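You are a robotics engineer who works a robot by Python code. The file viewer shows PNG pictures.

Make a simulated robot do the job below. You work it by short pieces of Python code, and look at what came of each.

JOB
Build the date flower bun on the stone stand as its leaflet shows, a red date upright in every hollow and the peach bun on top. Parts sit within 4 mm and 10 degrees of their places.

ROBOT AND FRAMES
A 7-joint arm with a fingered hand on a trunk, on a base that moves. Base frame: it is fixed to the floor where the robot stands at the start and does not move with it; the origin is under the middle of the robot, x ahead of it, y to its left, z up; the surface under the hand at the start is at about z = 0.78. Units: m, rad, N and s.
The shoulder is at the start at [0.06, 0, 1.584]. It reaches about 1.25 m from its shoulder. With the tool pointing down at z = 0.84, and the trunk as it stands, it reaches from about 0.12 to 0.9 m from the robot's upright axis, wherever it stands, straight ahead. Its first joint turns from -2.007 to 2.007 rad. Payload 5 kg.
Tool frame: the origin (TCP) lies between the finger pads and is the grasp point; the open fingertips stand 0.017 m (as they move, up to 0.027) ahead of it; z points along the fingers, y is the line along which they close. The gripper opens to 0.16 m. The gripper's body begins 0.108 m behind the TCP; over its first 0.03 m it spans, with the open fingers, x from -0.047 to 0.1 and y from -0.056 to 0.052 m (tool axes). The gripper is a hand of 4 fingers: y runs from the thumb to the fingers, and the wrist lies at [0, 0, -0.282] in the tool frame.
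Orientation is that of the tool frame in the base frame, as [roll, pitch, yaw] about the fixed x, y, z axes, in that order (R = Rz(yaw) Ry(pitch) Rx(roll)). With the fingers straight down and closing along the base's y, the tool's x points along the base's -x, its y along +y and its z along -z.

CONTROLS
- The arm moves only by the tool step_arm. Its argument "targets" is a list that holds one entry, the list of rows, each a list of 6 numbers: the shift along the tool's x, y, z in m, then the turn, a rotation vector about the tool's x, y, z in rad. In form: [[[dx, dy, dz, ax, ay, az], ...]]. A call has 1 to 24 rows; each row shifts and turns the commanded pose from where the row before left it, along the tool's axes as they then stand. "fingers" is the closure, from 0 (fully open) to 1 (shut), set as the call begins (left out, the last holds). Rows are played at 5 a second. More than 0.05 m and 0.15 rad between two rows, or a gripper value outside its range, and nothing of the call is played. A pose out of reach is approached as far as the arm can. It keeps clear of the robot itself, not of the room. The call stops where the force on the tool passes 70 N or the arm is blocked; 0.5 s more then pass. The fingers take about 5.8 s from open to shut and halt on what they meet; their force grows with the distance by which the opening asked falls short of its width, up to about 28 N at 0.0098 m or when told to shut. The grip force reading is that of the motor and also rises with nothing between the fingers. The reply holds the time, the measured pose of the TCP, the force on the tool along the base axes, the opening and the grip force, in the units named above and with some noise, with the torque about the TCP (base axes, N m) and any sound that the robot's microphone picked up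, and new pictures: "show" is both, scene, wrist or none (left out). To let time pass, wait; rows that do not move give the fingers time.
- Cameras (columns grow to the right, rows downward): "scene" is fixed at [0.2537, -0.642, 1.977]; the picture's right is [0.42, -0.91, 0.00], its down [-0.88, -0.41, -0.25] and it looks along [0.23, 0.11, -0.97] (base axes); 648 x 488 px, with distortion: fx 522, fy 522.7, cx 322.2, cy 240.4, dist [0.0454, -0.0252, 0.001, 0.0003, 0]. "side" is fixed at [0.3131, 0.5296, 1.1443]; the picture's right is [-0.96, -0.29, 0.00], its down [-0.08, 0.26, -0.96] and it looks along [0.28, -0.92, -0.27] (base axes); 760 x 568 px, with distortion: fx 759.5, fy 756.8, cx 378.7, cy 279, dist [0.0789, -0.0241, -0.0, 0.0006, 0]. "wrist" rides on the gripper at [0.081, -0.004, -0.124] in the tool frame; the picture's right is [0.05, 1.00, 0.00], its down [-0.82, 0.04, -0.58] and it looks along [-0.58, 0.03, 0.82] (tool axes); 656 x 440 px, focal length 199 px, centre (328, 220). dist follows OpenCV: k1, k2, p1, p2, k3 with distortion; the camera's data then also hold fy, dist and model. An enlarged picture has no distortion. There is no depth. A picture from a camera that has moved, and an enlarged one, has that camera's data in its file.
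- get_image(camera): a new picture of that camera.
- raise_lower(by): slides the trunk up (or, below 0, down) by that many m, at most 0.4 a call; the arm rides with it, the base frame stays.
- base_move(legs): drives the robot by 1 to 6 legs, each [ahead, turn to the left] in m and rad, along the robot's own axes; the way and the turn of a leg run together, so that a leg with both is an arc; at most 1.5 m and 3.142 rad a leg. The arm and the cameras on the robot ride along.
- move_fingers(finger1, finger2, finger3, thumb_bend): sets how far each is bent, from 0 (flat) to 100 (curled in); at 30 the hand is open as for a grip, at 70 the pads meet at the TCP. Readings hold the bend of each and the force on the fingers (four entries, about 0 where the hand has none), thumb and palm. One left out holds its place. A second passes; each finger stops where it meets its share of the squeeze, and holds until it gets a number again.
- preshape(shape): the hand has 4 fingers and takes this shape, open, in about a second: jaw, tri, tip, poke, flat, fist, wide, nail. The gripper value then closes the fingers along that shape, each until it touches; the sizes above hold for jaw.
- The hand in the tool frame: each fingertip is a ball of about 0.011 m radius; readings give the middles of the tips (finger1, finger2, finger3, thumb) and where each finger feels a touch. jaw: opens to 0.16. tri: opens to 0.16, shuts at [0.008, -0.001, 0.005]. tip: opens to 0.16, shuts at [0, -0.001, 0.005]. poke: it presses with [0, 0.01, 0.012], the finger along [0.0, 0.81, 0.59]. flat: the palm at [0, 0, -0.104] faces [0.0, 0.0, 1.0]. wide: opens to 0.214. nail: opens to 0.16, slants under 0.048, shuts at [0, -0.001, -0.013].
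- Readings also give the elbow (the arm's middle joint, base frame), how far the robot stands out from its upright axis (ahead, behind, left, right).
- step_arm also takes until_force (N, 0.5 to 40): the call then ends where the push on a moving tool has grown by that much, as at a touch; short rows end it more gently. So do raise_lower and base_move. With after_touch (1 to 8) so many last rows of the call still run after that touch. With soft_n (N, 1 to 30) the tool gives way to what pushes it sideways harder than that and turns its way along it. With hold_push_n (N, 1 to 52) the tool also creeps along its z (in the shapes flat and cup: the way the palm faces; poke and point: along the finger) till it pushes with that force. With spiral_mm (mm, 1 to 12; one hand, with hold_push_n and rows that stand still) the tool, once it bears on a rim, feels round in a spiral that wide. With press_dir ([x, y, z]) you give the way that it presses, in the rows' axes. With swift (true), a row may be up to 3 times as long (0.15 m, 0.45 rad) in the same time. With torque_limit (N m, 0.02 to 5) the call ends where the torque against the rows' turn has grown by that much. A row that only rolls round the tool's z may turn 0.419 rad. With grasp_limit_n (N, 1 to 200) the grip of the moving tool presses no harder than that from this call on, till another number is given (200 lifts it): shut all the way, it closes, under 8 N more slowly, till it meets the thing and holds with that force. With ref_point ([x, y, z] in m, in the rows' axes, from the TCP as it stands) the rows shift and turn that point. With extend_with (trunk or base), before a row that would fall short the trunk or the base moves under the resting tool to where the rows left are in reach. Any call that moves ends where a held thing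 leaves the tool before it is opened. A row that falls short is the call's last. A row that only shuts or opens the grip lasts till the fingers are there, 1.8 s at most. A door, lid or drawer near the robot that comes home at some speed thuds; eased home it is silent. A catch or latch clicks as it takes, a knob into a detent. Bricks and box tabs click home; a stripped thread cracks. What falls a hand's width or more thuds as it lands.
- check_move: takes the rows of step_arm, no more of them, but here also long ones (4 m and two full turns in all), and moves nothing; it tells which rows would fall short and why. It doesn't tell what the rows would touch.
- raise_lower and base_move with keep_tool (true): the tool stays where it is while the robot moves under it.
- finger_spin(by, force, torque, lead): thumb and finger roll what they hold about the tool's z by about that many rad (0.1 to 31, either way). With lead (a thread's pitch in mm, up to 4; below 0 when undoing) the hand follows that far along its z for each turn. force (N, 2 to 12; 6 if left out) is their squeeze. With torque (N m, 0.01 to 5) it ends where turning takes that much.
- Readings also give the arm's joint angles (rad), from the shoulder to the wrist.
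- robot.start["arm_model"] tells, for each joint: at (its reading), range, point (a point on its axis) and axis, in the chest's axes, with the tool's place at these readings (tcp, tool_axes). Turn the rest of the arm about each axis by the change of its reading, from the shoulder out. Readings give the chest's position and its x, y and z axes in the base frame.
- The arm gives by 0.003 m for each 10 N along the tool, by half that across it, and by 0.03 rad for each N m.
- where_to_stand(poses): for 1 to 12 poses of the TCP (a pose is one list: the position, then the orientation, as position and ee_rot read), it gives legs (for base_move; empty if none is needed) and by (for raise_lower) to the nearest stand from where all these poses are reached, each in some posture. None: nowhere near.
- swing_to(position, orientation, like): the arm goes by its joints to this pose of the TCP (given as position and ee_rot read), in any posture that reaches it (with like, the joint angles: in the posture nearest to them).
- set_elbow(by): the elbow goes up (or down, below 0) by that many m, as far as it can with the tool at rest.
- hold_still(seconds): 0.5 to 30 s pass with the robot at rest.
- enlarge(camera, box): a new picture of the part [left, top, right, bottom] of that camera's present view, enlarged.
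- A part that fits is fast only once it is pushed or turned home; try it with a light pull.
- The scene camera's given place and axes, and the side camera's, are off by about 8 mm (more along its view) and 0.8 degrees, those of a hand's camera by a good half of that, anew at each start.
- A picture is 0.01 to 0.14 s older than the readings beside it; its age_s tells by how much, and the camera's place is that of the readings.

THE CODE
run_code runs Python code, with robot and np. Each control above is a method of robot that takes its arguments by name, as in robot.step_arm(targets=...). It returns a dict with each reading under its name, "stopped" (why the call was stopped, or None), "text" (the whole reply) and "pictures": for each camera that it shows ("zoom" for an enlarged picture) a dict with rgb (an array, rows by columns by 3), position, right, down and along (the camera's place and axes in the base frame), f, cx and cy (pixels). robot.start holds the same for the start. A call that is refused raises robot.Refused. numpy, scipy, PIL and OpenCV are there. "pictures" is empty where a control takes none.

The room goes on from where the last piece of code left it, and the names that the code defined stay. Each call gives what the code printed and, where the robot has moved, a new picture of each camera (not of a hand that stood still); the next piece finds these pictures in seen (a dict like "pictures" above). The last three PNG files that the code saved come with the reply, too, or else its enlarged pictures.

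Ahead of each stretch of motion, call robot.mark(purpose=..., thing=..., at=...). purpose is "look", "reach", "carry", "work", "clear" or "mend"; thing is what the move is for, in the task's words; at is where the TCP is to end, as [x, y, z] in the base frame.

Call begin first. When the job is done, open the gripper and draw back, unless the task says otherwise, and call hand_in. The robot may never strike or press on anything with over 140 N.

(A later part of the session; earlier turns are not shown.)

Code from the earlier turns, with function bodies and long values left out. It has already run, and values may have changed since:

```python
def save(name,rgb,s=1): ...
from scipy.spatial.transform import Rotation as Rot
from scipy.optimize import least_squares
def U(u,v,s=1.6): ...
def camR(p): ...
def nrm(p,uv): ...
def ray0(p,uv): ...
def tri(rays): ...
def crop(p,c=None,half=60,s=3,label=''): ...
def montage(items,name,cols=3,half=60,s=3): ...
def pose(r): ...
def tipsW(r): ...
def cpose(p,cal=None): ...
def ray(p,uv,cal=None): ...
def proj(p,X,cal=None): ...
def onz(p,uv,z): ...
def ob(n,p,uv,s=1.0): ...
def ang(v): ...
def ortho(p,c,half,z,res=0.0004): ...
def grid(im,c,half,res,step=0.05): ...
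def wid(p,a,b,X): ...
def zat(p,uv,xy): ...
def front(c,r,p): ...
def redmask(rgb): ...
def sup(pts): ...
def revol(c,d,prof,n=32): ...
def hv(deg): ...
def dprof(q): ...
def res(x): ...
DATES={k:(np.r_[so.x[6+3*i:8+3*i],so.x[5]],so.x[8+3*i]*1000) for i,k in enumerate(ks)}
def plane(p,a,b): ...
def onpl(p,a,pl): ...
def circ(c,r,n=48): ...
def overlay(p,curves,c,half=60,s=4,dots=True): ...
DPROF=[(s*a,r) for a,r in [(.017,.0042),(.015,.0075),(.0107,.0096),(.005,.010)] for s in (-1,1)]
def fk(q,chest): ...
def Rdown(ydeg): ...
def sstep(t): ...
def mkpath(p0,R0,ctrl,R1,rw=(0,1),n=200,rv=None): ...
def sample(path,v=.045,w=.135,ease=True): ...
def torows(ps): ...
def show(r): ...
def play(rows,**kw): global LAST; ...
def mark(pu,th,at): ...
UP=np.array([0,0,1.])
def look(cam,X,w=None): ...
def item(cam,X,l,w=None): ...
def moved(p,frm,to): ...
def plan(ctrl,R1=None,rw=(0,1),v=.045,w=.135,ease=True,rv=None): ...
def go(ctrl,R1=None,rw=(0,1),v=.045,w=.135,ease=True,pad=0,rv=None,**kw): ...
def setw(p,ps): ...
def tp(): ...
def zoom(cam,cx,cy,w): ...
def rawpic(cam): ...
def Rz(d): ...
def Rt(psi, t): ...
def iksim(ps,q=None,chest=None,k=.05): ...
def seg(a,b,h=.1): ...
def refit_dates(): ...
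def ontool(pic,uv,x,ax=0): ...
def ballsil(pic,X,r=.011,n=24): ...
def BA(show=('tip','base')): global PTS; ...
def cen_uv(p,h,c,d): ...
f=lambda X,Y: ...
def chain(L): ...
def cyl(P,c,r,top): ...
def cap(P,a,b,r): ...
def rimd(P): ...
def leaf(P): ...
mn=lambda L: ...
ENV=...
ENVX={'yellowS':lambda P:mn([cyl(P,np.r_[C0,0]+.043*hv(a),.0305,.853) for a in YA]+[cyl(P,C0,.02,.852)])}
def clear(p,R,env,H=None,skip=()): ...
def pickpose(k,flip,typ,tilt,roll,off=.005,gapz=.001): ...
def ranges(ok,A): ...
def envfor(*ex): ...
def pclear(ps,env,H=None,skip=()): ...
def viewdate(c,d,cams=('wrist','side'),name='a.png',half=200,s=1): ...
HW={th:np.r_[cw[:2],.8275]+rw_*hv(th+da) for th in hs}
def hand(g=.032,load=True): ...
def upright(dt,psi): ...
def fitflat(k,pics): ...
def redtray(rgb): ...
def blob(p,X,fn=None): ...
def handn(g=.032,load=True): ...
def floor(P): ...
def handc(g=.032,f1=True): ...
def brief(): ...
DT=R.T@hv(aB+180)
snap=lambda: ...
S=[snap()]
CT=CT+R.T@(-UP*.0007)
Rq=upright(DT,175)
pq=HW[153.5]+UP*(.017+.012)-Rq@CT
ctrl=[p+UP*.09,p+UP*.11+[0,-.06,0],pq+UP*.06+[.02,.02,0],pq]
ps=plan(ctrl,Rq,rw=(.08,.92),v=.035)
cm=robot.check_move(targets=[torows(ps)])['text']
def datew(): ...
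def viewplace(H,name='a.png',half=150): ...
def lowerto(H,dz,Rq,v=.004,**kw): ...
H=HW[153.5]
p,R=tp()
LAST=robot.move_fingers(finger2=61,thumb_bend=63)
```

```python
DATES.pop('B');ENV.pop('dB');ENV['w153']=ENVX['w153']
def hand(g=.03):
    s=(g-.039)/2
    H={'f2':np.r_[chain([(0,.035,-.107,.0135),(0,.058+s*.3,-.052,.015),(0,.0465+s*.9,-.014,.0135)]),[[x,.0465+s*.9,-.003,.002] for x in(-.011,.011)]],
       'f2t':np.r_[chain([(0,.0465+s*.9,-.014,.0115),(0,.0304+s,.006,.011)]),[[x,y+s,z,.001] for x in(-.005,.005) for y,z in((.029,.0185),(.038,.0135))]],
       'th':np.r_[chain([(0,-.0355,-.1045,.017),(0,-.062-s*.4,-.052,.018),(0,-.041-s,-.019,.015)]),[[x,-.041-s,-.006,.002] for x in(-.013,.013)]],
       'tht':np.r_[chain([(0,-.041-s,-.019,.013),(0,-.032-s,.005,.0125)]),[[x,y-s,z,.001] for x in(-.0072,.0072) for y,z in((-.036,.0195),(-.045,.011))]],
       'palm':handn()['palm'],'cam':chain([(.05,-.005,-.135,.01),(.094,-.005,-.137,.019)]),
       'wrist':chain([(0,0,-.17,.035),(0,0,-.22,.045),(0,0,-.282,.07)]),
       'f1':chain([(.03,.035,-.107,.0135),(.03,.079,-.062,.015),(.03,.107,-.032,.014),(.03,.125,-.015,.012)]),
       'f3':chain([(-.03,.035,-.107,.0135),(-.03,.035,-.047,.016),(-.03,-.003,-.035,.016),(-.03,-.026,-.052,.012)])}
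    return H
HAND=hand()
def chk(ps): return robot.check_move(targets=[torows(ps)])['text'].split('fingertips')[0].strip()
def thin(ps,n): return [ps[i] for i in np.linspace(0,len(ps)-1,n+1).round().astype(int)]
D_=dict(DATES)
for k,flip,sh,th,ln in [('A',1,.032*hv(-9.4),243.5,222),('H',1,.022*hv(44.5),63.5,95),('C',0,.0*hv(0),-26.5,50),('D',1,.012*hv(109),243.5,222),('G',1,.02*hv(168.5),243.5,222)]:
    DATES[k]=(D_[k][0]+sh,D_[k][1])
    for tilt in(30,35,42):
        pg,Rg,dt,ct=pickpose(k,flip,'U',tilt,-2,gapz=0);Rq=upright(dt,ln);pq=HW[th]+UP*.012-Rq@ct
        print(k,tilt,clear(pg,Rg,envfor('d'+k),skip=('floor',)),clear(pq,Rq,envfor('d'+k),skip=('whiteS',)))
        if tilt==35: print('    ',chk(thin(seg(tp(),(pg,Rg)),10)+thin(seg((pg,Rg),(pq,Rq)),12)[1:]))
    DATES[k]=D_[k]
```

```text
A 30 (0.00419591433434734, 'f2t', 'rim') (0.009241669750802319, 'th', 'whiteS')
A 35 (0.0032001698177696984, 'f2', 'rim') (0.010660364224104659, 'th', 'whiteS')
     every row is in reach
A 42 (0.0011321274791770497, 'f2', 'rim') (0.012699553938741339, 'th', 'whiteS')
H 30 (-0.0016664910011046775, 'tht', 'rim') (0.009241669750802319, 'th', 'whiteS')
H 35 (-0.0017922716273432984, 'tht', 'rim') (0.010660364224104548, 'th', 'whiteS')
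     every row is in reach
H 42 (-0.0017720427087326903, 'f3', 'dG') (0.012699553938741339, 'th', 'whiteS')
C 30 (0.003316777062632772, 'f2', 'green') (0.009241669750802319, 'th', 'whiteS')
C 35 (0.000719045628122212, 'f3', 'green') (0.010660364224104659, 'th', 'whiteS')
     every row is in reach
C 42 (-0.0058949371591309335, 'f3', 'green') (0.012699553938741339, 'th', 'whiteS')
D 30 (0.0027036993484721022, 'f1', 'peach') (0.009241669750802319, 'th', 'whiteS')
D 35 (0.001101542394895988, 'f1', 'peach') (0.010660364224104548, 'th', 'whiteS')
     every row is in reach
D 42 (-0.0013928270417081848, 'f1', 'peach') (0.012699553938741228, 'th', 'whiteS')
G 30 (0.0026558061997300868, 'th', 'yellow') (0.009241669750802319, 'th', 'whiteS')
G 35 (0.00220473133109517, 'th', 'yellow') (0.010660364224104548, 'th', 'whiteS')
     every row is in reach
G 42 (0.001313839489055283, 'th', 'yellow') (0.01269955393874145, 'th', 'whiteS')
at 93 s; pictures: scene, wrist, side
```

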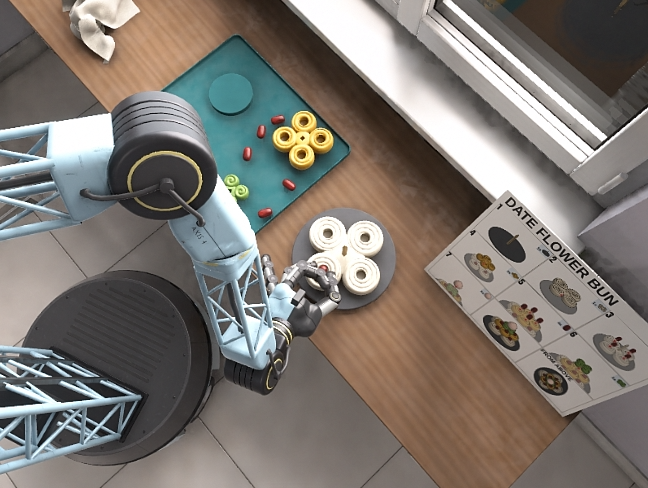

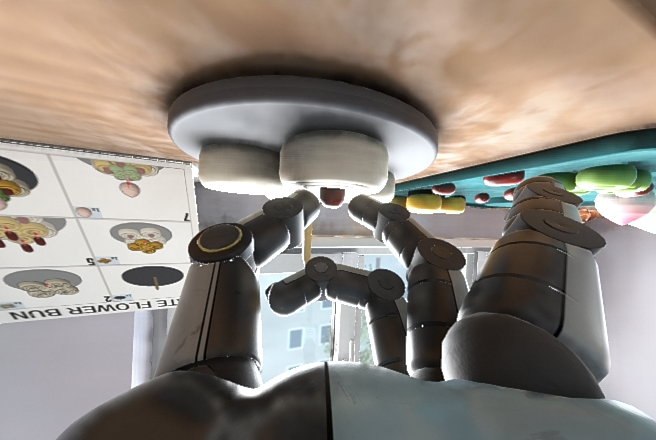

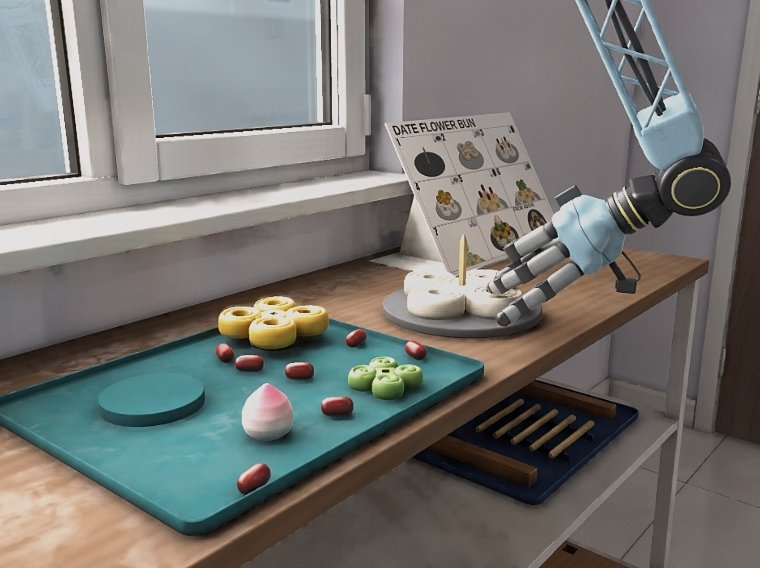

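```python
def transit(pt,Rt_,h0=.09,h1=.08,rw=(.12,.9),v=.042,env=None,skip=('floor','whiteS','yellowS'),H=None,run=True,minc=3,mid=None,rv=None,**kw):
    p,R=tp();u=(pt-p)*[1,1,0];u*=.04/max(np.linalg.norm(u),.04)
    ctrl=[p+UP*h0*.8,p+UP*h0+u]+(mid or [])+[pt+UP*h1-u,pt+UP*h1*.6,pt]
    ps=plan(ctrl,Rt_,rw=rw,v=v,w=.145,rv=rv);pc=pclear(ps,env or ENV,H,skip);cm=chk(ps if len(ps)<=25 else thin(ps,24));print(len(ps)-1,pc,cm)
    if run and pc[0]>=minc and cm.startswith('every'):
        r=go(ctrl,Rt_,rw=rw,v=v,w=.145,rv=rv,**kw);print('elbow',r['elbow']);return True
    return False
cA,aA=DATES['A']
pg,Rg,dt,ct=pickpose('A',1,'U',36,-2,off=.0045,gapz=0)
mark('reach','red date',pg+UP*.011)
if transit(pg+UP*.024,Rg):
    brief();P=viewdate(cA,hv(aA),half=215)
```

```text
19 (6.8, 'f2t', 'w153', 'row 1/19') every row is in reach
{'stopped': None, 'time_s': 97.1, 'position': [0.5846, -0.0058, 0.828], 'ee_rot': [-3.102, -0.633, -1.759], 'wrist_force': [0.0, 0.4, -0.8], 'wrist_torque': [0.02, 0.0, 0.0], 'finger_gap': 0.1406, 'grip_force': 0.1, 'finger forces': [0.0, 0.1, 0.1, 0.0, 0.0, 0.0], 'joint angles': [-0.483, 1.421, -0.223, 1.689, -0.723, 0.485, -1.836]} tips [0.0002, 0.0284, 0.0063] [0.0003, -0.0266, 0.0044] {"joints allow a turn about the tool's z of": [4.363, -1.396]}
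rows 19 at [ 0.5846 -0.0058  0.828 ] err [-0.0016 -0.0015 -0.0009] [-0.0045  0.0038 -0.0002]
elbow [0.5068, 0.2254, 1.5009]
97.1 z 0.828 ballz [0.8221 0.8255] y 0.0284 -0.0266 F 0.1 0.0 W [0.0, 0.4, -0.8] touch [None, None] [1.0, 61.0, 100.0, 63.0]
at 97 s; pictures: scene, wrist, side, a.png
```

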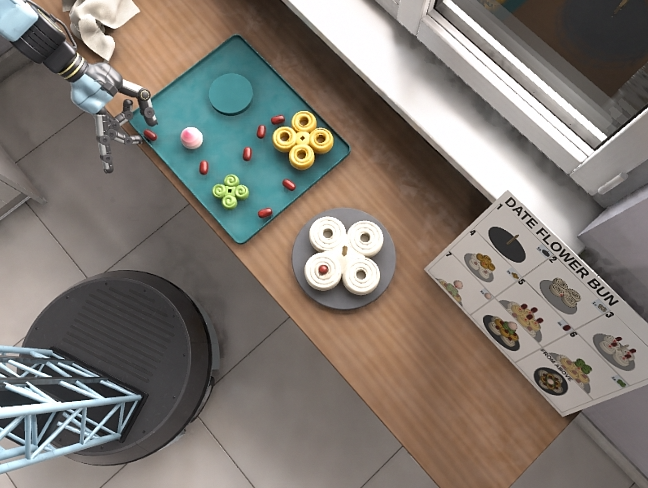

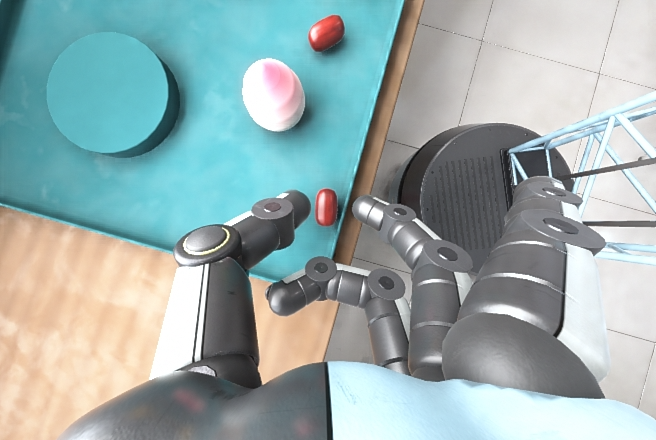

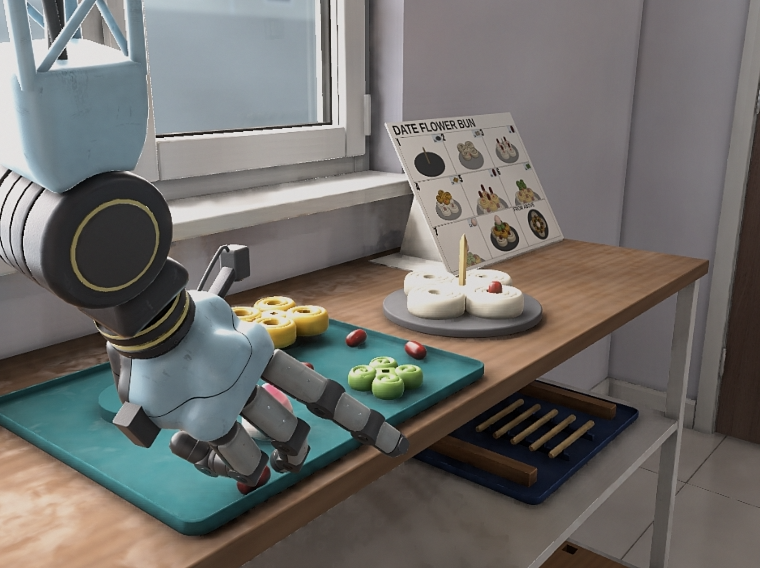

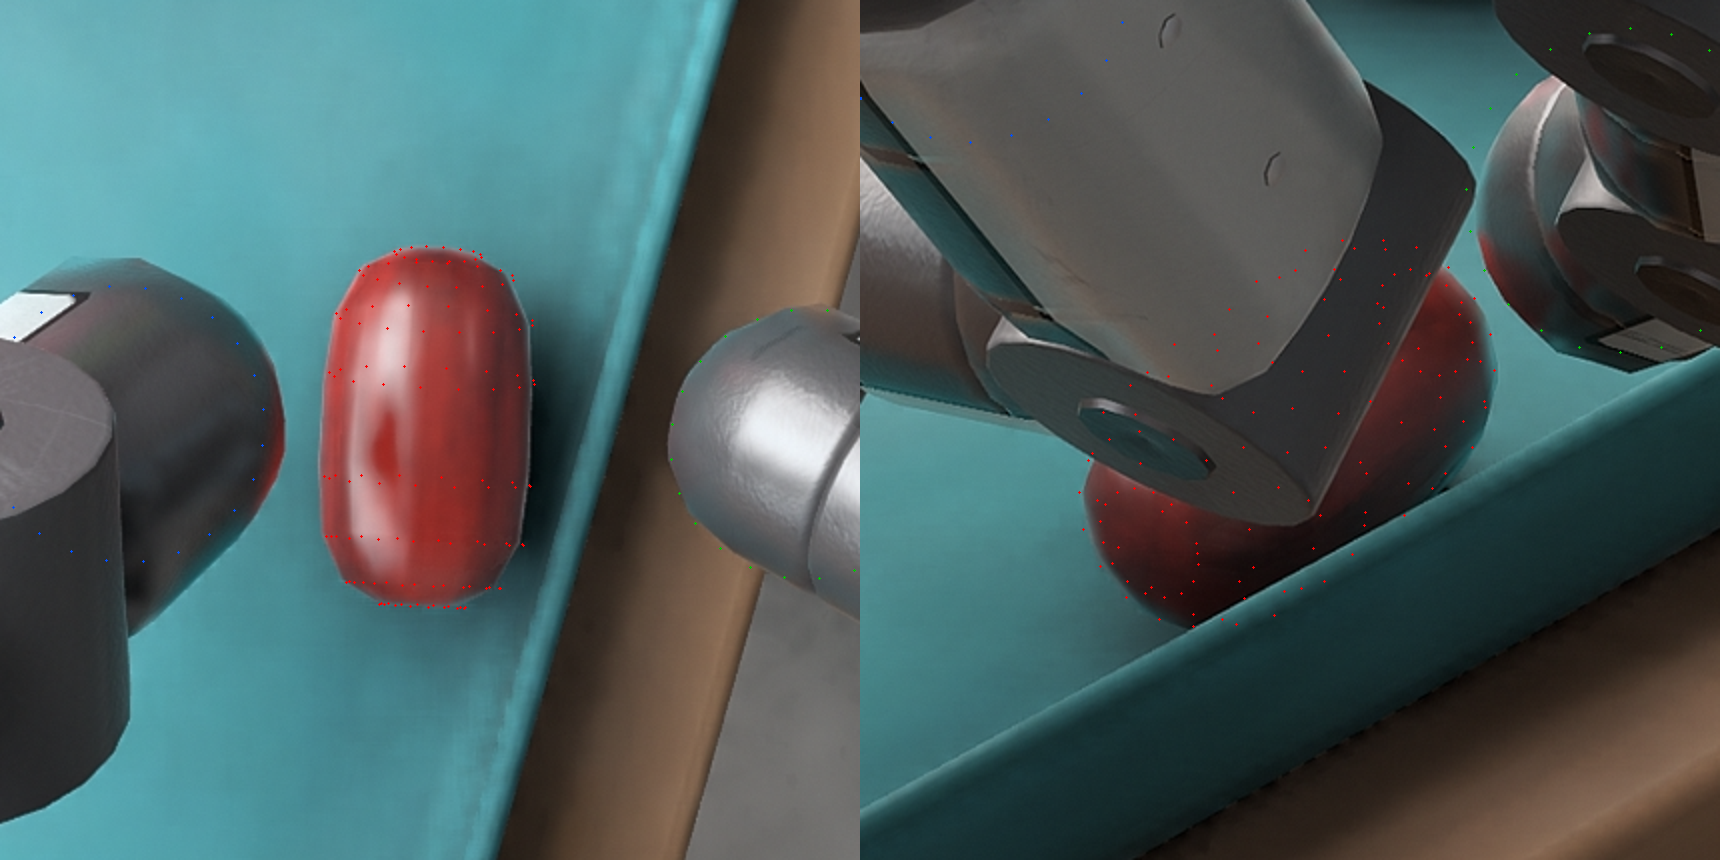

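```python
def slide_path(k,pg,Rg,u,travel,sh=np.zeros(3),clr=.002,zend=.004,n=8):
    pts=[]
    for s in np.linspace(0,travel,n+1):
        q=pg+sh+u*s;dz=zend
        while clear(q+UP*dz,Rg,{'rim':rimd})[0]<clr and dz<.02: dz+=.0005
        pts.append((q,dz))
    dz=np.maximum.accumulate([d for q,d in pts][::-1])[::-1]
    return [q+UP*d for (q,_),d in zip(pts,dz)],dz
def gopts(pts,R1=None,pad=0,**kw):
    p,R=tp();R1=R if R1 is None else R1
    r=play(torows([(p,R)]+[(q,R1) for q in pts])+[[0.]*6]*pad,**kw);print('err',tp()[0]-pts[-1]);return r
HAND=hand(.032)
pts,dz=slide_path('A',pg,Rg,hv(aA-90),.046,sh=hv(aA+180)*.0035);print(dz)
p,R=tp();pre=[p+(pts[0]-p)*t for t in(.3,.7)]
mark('work','red date',pts[-1])
r=gopts(pre+pts,Rg,pad=3,until_force=6);brief()
DATES['A']=(cA+hv(aA-90)*.04,aA);P=viewdate(DATES['A'][0],hv(aA),cams=('wrist','scene'),half=215)
```

```text
[0.0115 0.0115 0.0115 0.008  0.007  0.004  0.004  0.004  0.004 ]
{'stopped': None, 'time_s': 100.4, 'position': [0.6319, -0.0132, 0.8095], 'ee_rot': [-3.092, -0.626, -1.764], 'wrist_force': [-0.6, 0.5, -0.3], 'wrist_torque': [0.04, -0.01, 0.0], 'finger_gap': 0.1406, 'grip_force': 0.5, 'finger forces': [0.1, 0.4, 0.1, 0.0, 0.0, 0.0], 'joint angles': [-0.41, 1.466, -0.195, 1.548, -0.723, 0.553, -1.904]} tips [0.0002, 0.0284, 0.0063] [0.0003, -0.0266, 0.0044] {'mean force': [-0.36, 0.08, 0.27], 'touch': [None, [-0.0037, 0.0201, 0.0094], None, None], "joints allow a turn about the tool's z of": [4.189, -1.396]}
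err [0.0009 0.0021 0.0006]
100.4 z 0.8095 ballz [0.8034 0.8072] y 0.0284 -0.0266 F 0.4 0.0 W [-0.36, 0.08, 0.27] touch [([-0.0037, 0.0201, 0.0094], np.float64(0.7989)), None] [1.0, 61.0, 100.0, 63.0]
at 100 s; pictures: scene, wrist, side, a.png
```

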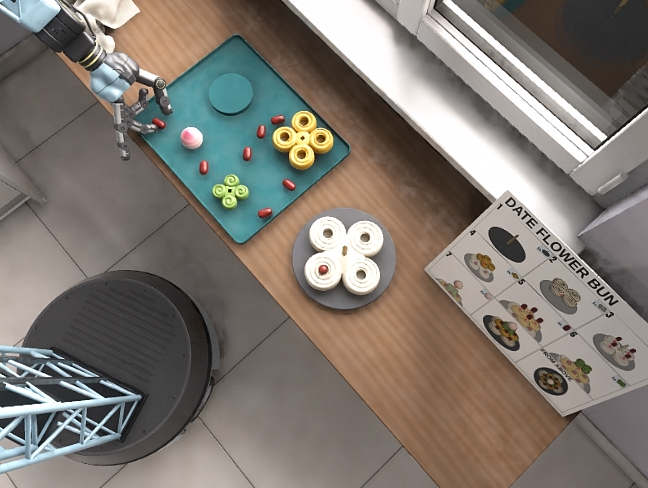

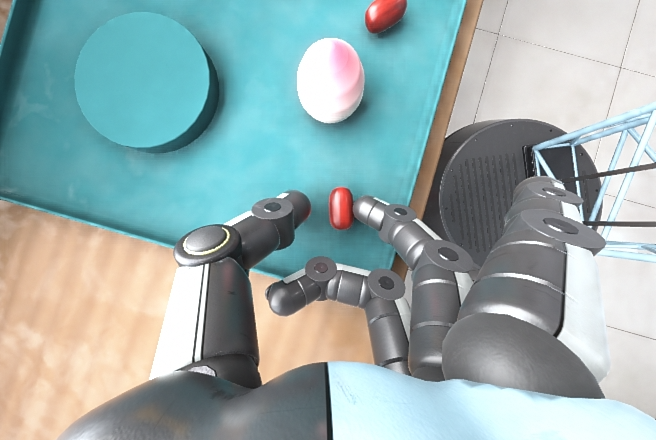

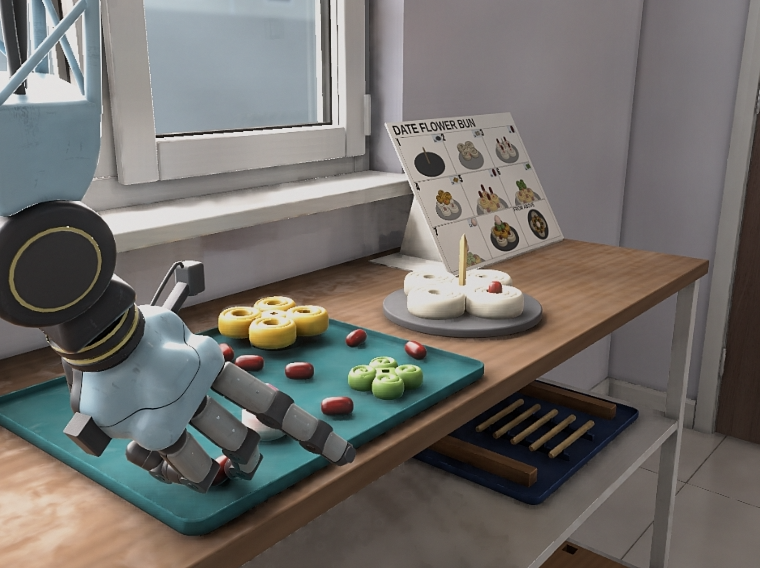

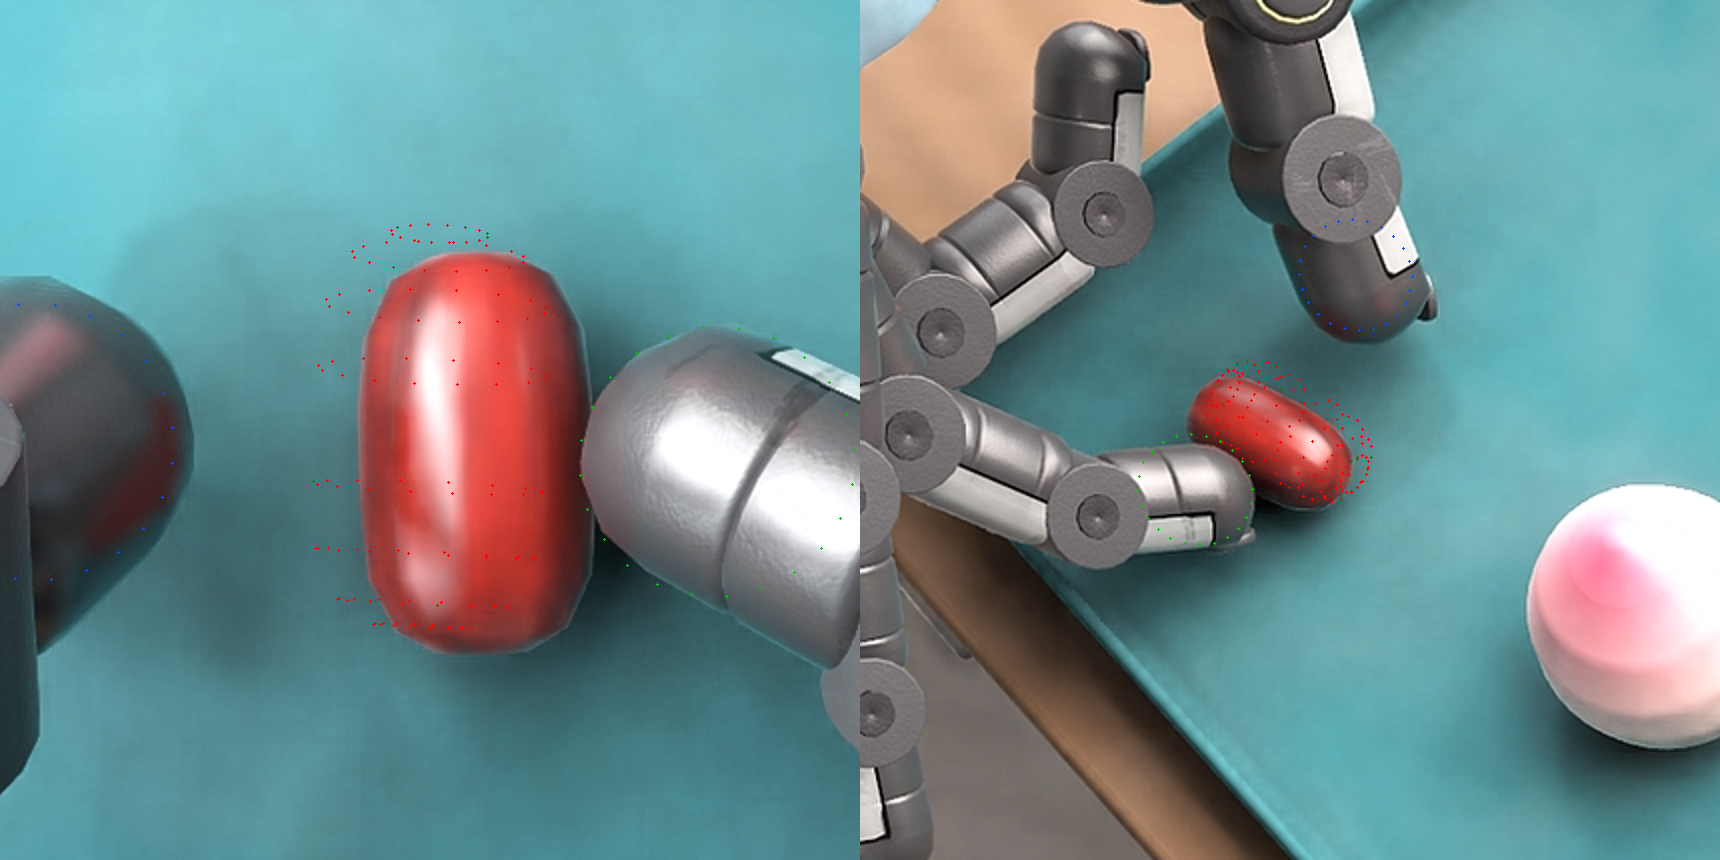

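```python
def fitw(k):
    q=look('wrist',DATES[k][0]);h=sup(blob(q,DATES[k][0],lambda a:a[...,0].astype(float)>1.2*a[...,1]))+.4;c,a=DATES[k]
    so=least_squares(lambda x:sup(proj(q,revol(np.r_[x[:2],c[2]],hv(x[2]*1000),DPROF)))-h,np.r_[c[:2],a/1000],loss='soft_l1',x_scale=.001)
    print(k,'fit',so.x[:2],round(so.x[2]*1000,1),'moved',so.x[:2]-c[:2],round(so.x[2]*1000-a,1),'rms',np.std(so.fun).round(2));return np.r_[so.x[:2],c[2]],so.x[2]*1000
def pinch():
    global LAST
    LAST=robot.move_fingers(finger2=70,thumb_bend=70);brief()
    for i in range(8):
        F=LAST['finger forces']
        if min(F[1],F[4])>=.6 or max(F)>1.8: break
        LAST=robot.hold_still(seconds=.5);brief()
def seat():
    p,R=tp();r=go([p-UP*.003],v=.001,ease=False,until_force=4);brief()
DATES['A']=fitw('A');cA,aA=DATES['A']
pg,Rg,dt,ct=pickpose('A',1,'U',36,-2,off=.0035,gapz=0);pg=pg-.002*hv(aA+90)+UP*.0007;print(pg,clear(pg,Rg,envfor('dA'),skip=('floor',)))
mark('reach','red date',pg)
r=go([pg+UP*.002,pg],Rg,v=.004,w=.03,ease=False,pad=2,grasp_limit_n=2.5);brief()
P=viewdate(cA,hv(aA),cams=('wrist','scene'),half=215)
```

```text
A fit [ 0.6223 -0.0159] 84.4 moved [-0.0035  0.0026] 3.8 rms 1.36
[ 0.6235 -0.0095  0.8056] (0.004437716171554236, 'f2', 'rim')
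{'stopped': None, 'time_s': 101.5, 'position': [0.6251, -0.0102, 0.8048], 'ee_rot': [-3.106, -0.631, -1.693], 'wrist_force': [-0.2, 0.1, 0.7], 'wrist_torque': [0.0, -0.01, -0.01], 'finger_gap': 0.1406, 'grip_force': 0.4, 'finger forces': [0.0, 1.0, 0.1, 0.0, 0.1, 0.0], 'joint angles': [-0.449, 1.473, -0.216, 1.578, -0.759, 0.513, -1.897]} tips [0.0002, 0.0284, 0.0063] [0.0003, -0.0266, 0.0044] {'mean force': [-0.51, -0.1, 0.21], 'touch': [None, [-0.007, 0.027, 0.019], None, None], "joints allow a turn about the tool's z of": [4.189, -1.396]}
rows 3 at [ 0.6251 -0.0102  0.8048] err [ 0.0016 -0.0007 -0.0008] [-0.0024  0.0064 -0.003 ]
101.5 z 0.8048 ballz [0.799  0.8022] y 0.0284 -0.0266 F 1.0 0.1 W [-0.51, -0.1, 0.21] touch [([-0.007, 0.027, 0.019], np.float64(0.7846)), None] [1.0, 61.0, 100.0, 63.0]
at 102 s; pictures: scene, wrist, side, a.png
```

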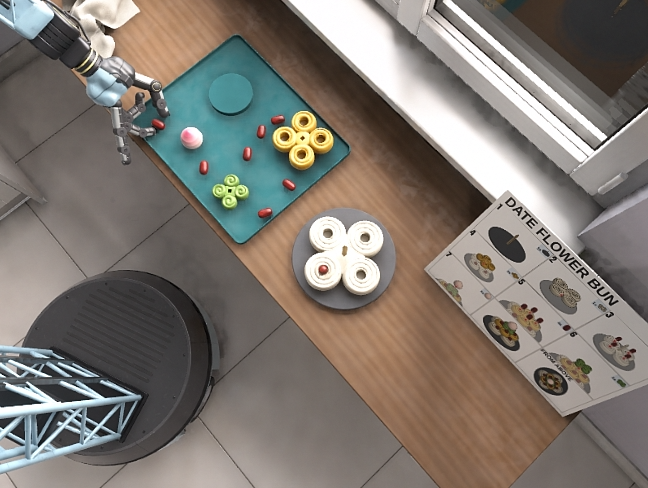

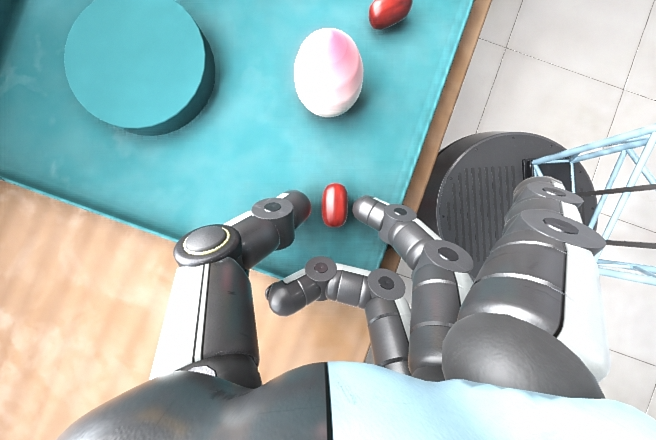

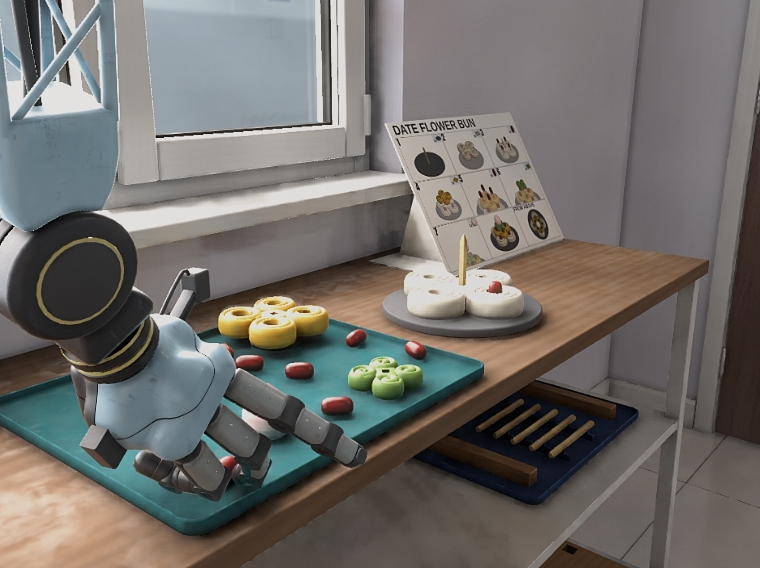

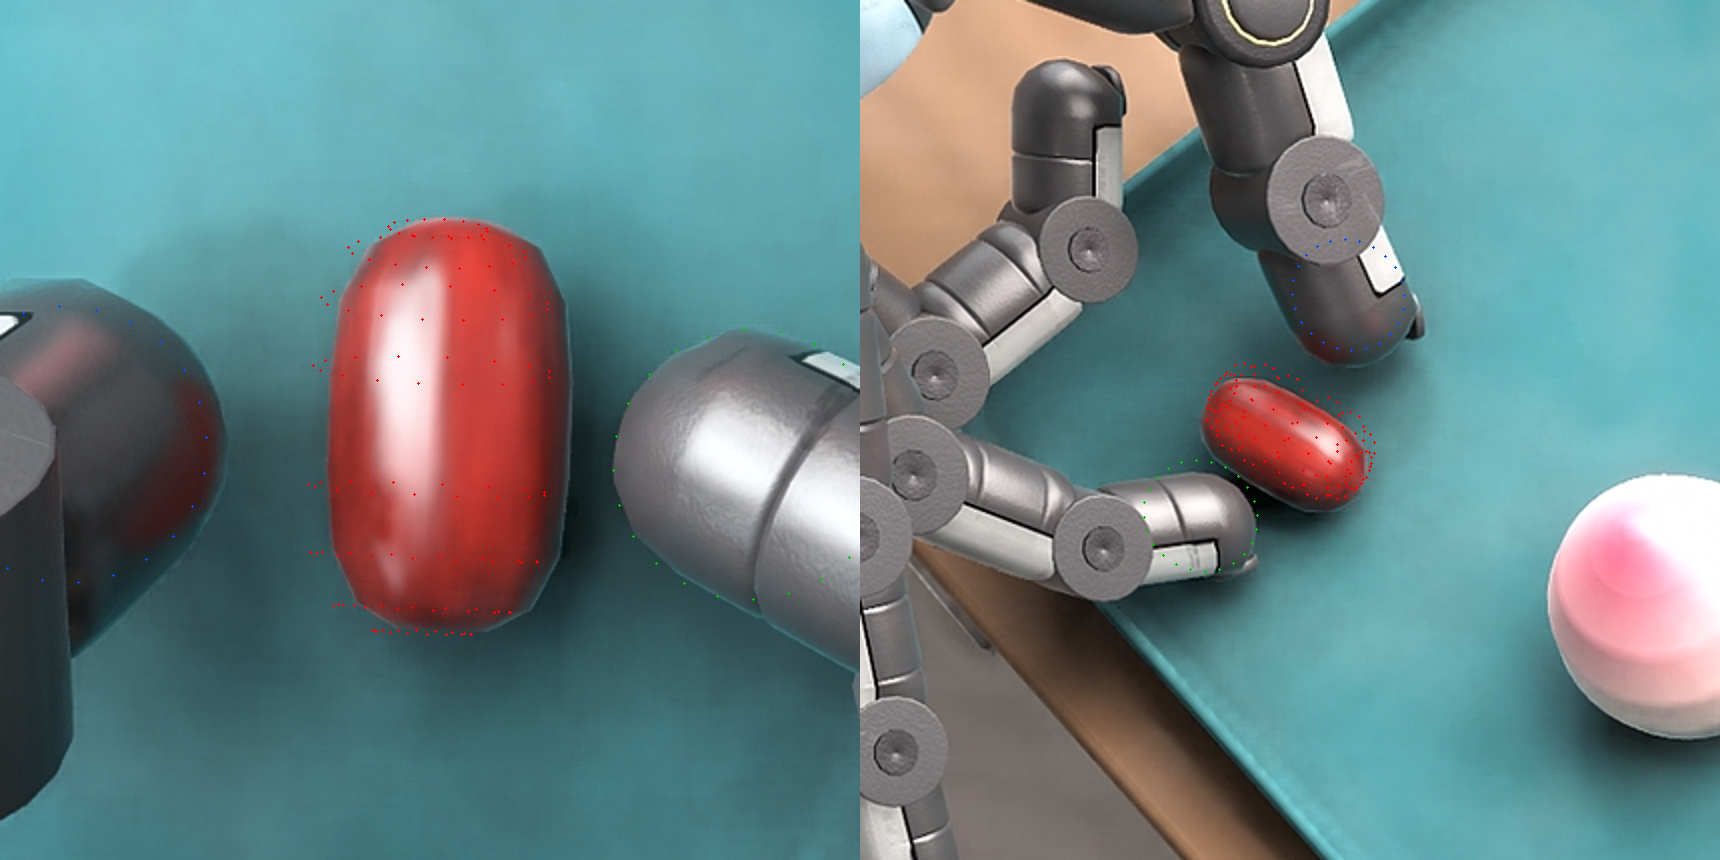

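```python
p,R=tp();r=gopts([p+UP*.0012+hv(aA+90)*.001]);brief()
pinch()
S=[S[1],snap()];save('b.png',np.hstack(S),1.5)
```

```text
{'stopped': None, 'time_s': 102.1, 'position': [0.6225, -0.0104, 0.8049], 'ee_rot': [-3.104, -0.628, -1.693], 'wrist_force': [0.5, -0.7, 0.9], 'wrist_torque': [0.01, 0.03, 0.0], 'finger_gap': 0.1406, 'grip_force': 0.0, 'finger forces': [0.0, 0.0, 0.0, 0.0, 0.1, 0.0], 'joint angles': [-0.452, 1.471, -0.218, 1.585, -0.759, 0.508, -1.892]} tips [0.0002, 0.0284, 0.0063] [0.0003, -0.0266, 0.0044] {"joints allow a turn about the tool's z of": [4.189, -1.396]}
err [-0.0016 -0.0003 -0.0011]
102.1 z 0.8049 ballz [0.7991 0.8023] y 0.0284 -0.0266 F 0.0 0.1 W [0.5, -0.7, 0.9] touch [None, None] [1.0, 61.0, 100.0, 63.0]
103.4 z 0.8049 ballz [0.7992 0.8026] y 0.0264 -0.0238 F 0.1 0.0 W [-0.14, 0.0, 0.09] touch [None, None] [1.0, 62.0, 100.0, 64.0]
103.9 z 0.8049 ballz [0.7996 0.8018] y 0.0251 -0.0222 F 0.0 0.1 W [0.01, 0.11, -0.33] touch [None, None] [1.0, 63.0, 100.0, 65.0]
104.4 z 0.8049 ballz [0.7985 0.8017] y 0.0239 -0.0212 F 0.1 0.1 W [0.04, 0.47, -0.02] touch [None, None] [1.0, 63.0, 100.0, 65.0]
104.9 z 0.8049 ballz [0.7995 0.8025] y 0.0238 -0.0205 F 0.1 0.1 W [-0.17, -0.09, 0.39] touch [None, None] [1.0, 64.0, 100.0, 66.0]
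105.4 z 0.8049 ballz [0.7997 0.8021] y 0.0217 -0.0186 F 0.2 0.0 W [0.45, 0.23, -0.57] touch [None, None] [1.0, 64.0, 100.0, 66.0]
105.9 z 0.805 ballz [0.7995 0.803 ] y 0.0208 -0.0179 F 0.5 0.3 W [-0.35, -0.2, -0.01] touch [([-0.0015, 0.0123, 0.0088], np.float64(0.7966)), ([-0.0016, -0.007, 0.0059], np.float64(0.7995))] [1.0, 65.0, 100.0, 67.0]
106.4 z 0.805 ballz [0.7995 0.8019] y 0.0208 -0.017 F 0.5 1.1 W [0.56, -0.2, -0.1] touch [([-0.0028, 0.0119, 0.009], np.float64(0.7957)), ([-0.0024, -0.0057, 0.0065], np.float64(0.7985))] [1.0, 65.0, 100.0, 67.0]
106.9 z 0.8052 ballz [0.7992 0.8025] y 0.0228 -0.0161 F 0.8 1.7 W [0.22, 0.03, 0.47] touch [([-0.0022, 0.0133, 0.0092], np.float64(0.7961)), ([-0.0018, -0.0055, 0.0069], np.float64(0.7987))] [1.0, 64.0, 100.0, 68.0]
at 107 s; pictures: scene, wrist, side, b.png
```

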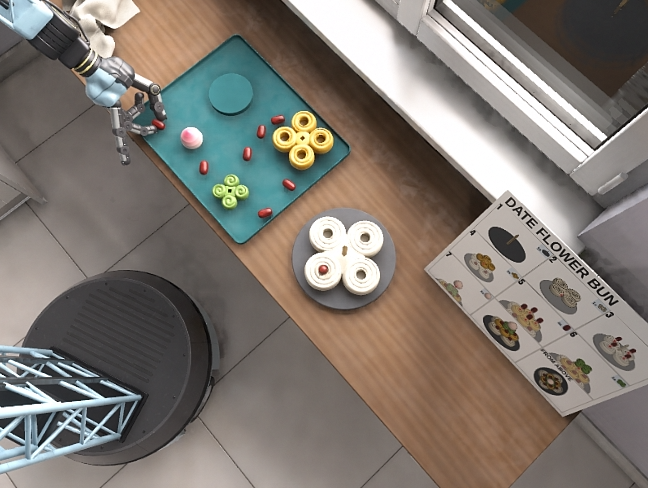

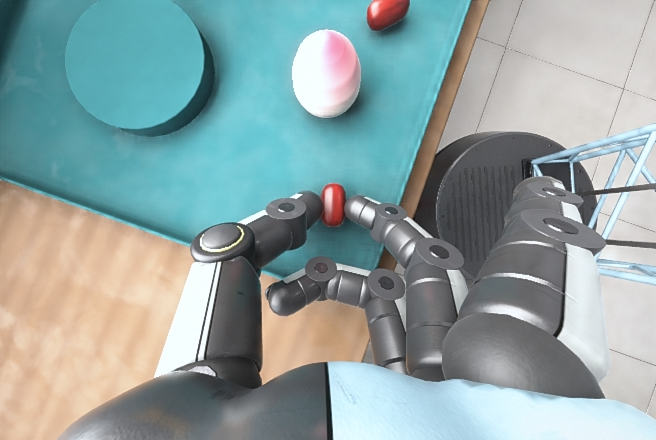

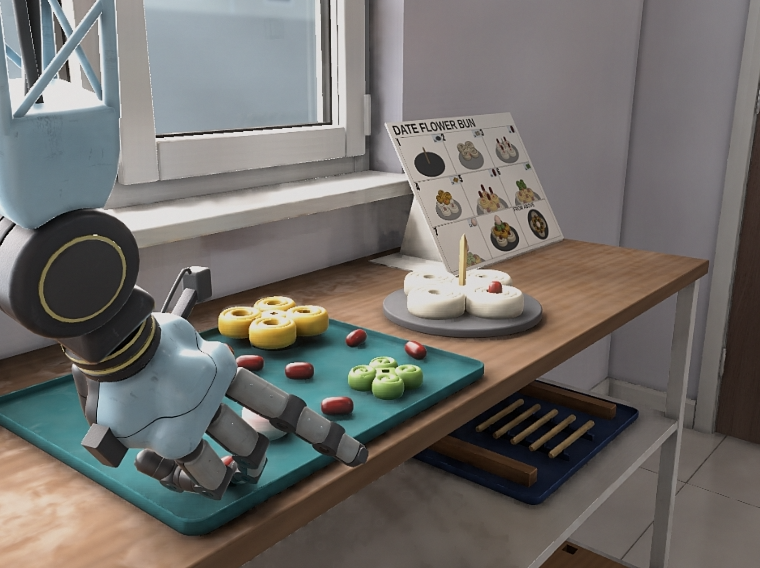

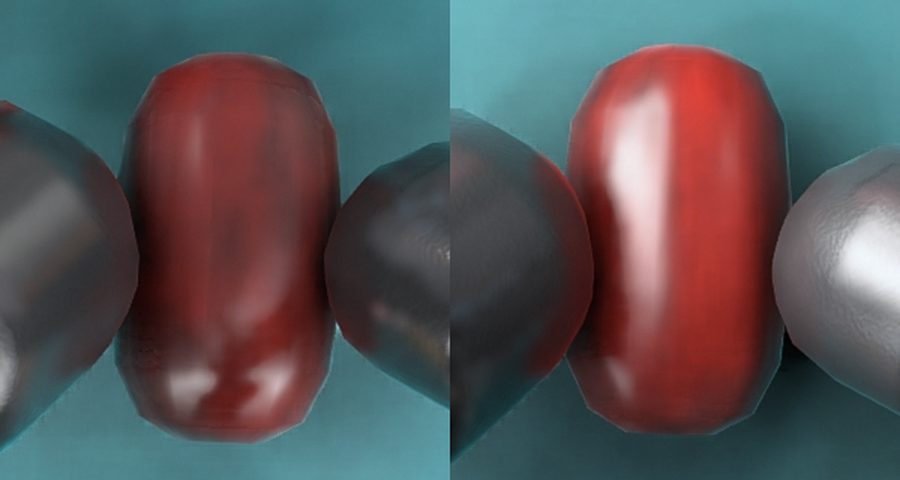

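```python
SREF=S[0]
def seat(roll=0,f=4,d=.003):
    p,R=tp();Q=Rot.from_rotvec(np.cross(R[:,1],UP)*np.radians(roll)).as_matrix();n=p+R@[0,.002,.012]
    r=go([n+Q@(p-n)-UP*d],Q@R,rw=(0,.6),v=.001,ease=False,until_force=f);brief()
seat(roll=1,f=5)
save('b.png',np.hstack([SREF,snap()]),1.5)
```

```text
{'stopped': None, 'time_s': 107.9, 'position': [0.6239, -0.0103, 0.8039], 'ee_rot': [-3.118, -0.627, -1.685], 'wrist_force': [1.1, 0.7, 3.4], 'wrist_torque': [0.01, 0.02, 0.0], 'finger_gap': 0.1306, 'grip_force': 2.1, 'finger forces': [0.1, 1.4, 0.0, 0.0, 2.6, 0.0], 'joint angles': [-0.44, 1.47, -0.208, 1.578, -0.759, 0.52, -1.908]} tips [-0.0003, 0.0228, 0.0063] [-0.0002, -0.0161, 0.0038] {'touch': [None, [-0.0017, 0.013, 0.009], None, [-0.0022, -0.006, 0.0069]], "joints allow a turn about the tool's z of": [4.189, -1.396]}
rows 4 at [ 0.6239 -0.0103  0.8039] err [0.0008 0.0002 0.0017] [ 0.0006 -0.0062 -0.0002]
107.9 z 0.8039 ballz [0.7982 0.801 ] y 0.0228 -0.0161 F 1.4 2.6 W [1.1, 0.7, 3.4] touch [([-0.0017, 0.013, 0.009], np.float64(0.7954)), ([-0.0022, -0.006, 0.0069], np.float64(0.7971))] [1.0, 64.0, 100.0, 69.0]
at 108 s; pictures: scene, wrist, side, b.png
```

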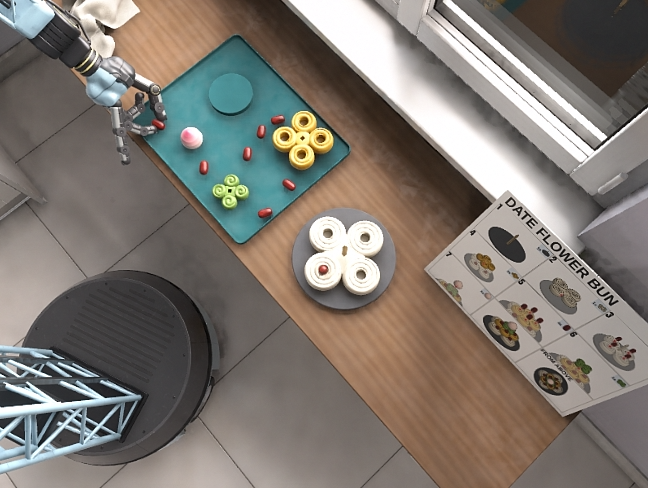

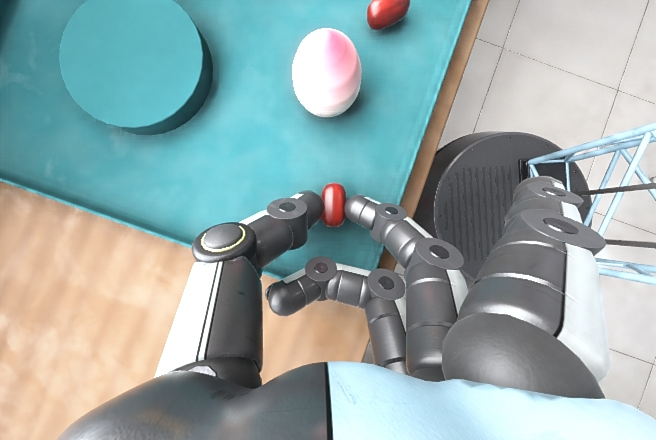

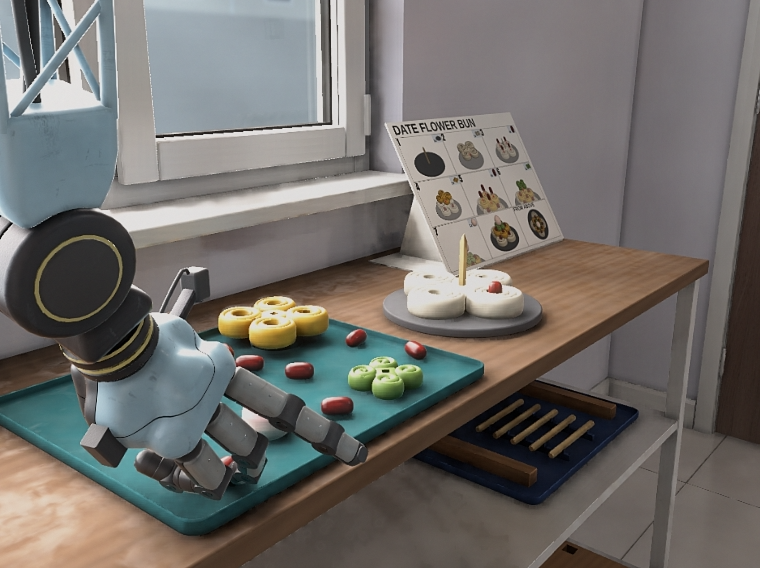

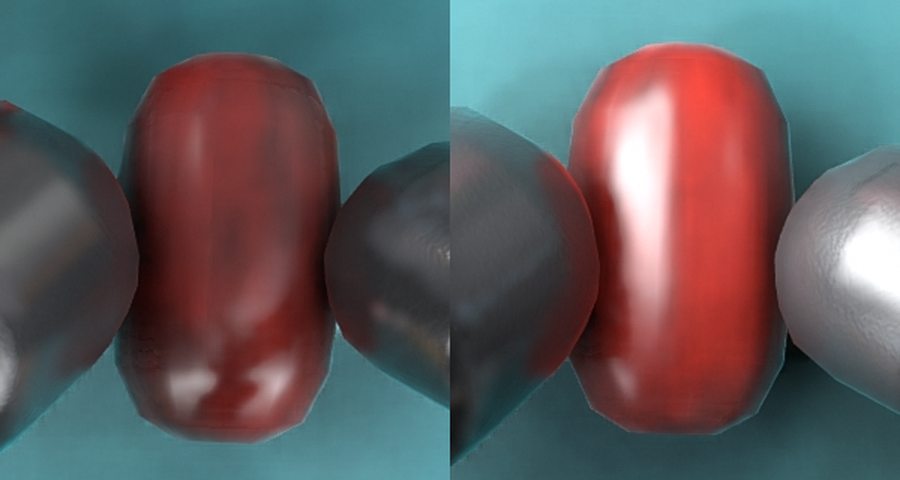

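```python
def inhand(k,flip):
    global CT,DT
    c,a=fitw(k);p,R=tp();CT=R.T@(c-UP*.0005-p);DT=R.T@hv(a+180*flip);print('CT',CT,'DT',DT)
inhand('A',1);s0=snap()
mark('carry','red date',HW[243.5]+UP*.02)
p,R=tp();r=go([p+UP*.013],v=.004,ease=False,pad=2);brief()
save('b.png',np.hstack([SREF,s0,snap()]),1.5)
```

```text
A fit [ 0.6216 -0.0161] 80.6 moved [-0.0007 -0.0002] -3.7 rms 5.67
CT [-0.0011  0.0019  0.0116] DT [0.8088 0.0632 0.5847]
{'stopped': None, 'time_s': 109.2, 'position': [0.6213, -0.0098, 0.8155], 'ee_rot': [-3.118, -0.627, -1.683], 'wrist_force': [-0.3, 0.5, -0.1], 'wrist_torque': [0.0, 0.0, -0.03], 'finger_gap': 0.1306, 'grip_force': 1.5, 'finger forces': [0.1, 1.2, 0.1, 0.0, 1.2, 0.0], 'joint angles': [-0.442, 1.449, -0.209, 1.6, -0.761, 0.517, -1.909]} tips [0.0006, 0.0219, 0.0071] [-0.0002, -0.0161, 0.0038] {'mean force': [-0.3, -0.74, 0.11], 'touch': [None, [-0.0022, 0.0137, 0.0086], None, [-0.0028, -0.0045, 0.0068]], "joints allow a turn about the tool's z of": [4.363, -1.396]}
rows 4 at [ 0.6213 -0.0098  0.8155] err [-0.0026  0.0005 -0.0014] [-0.     0.     0.002]
109.2 z 0.8155 ballz [0.8097 0.8126] y 0.0219 -0.0161 F 1.2 1.2 W [-0.3, -0.74, 0.11] touch [([-0.0022, 0.0137, 0.0086], np.float64(0.807)), ([-0.0028, -0.0045, 0.0068], np.float64(0.8084))] [1.0, 64.0, 100.0, 69.0]
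at 109 s; pictures: scene, wrist, side, b.png
```

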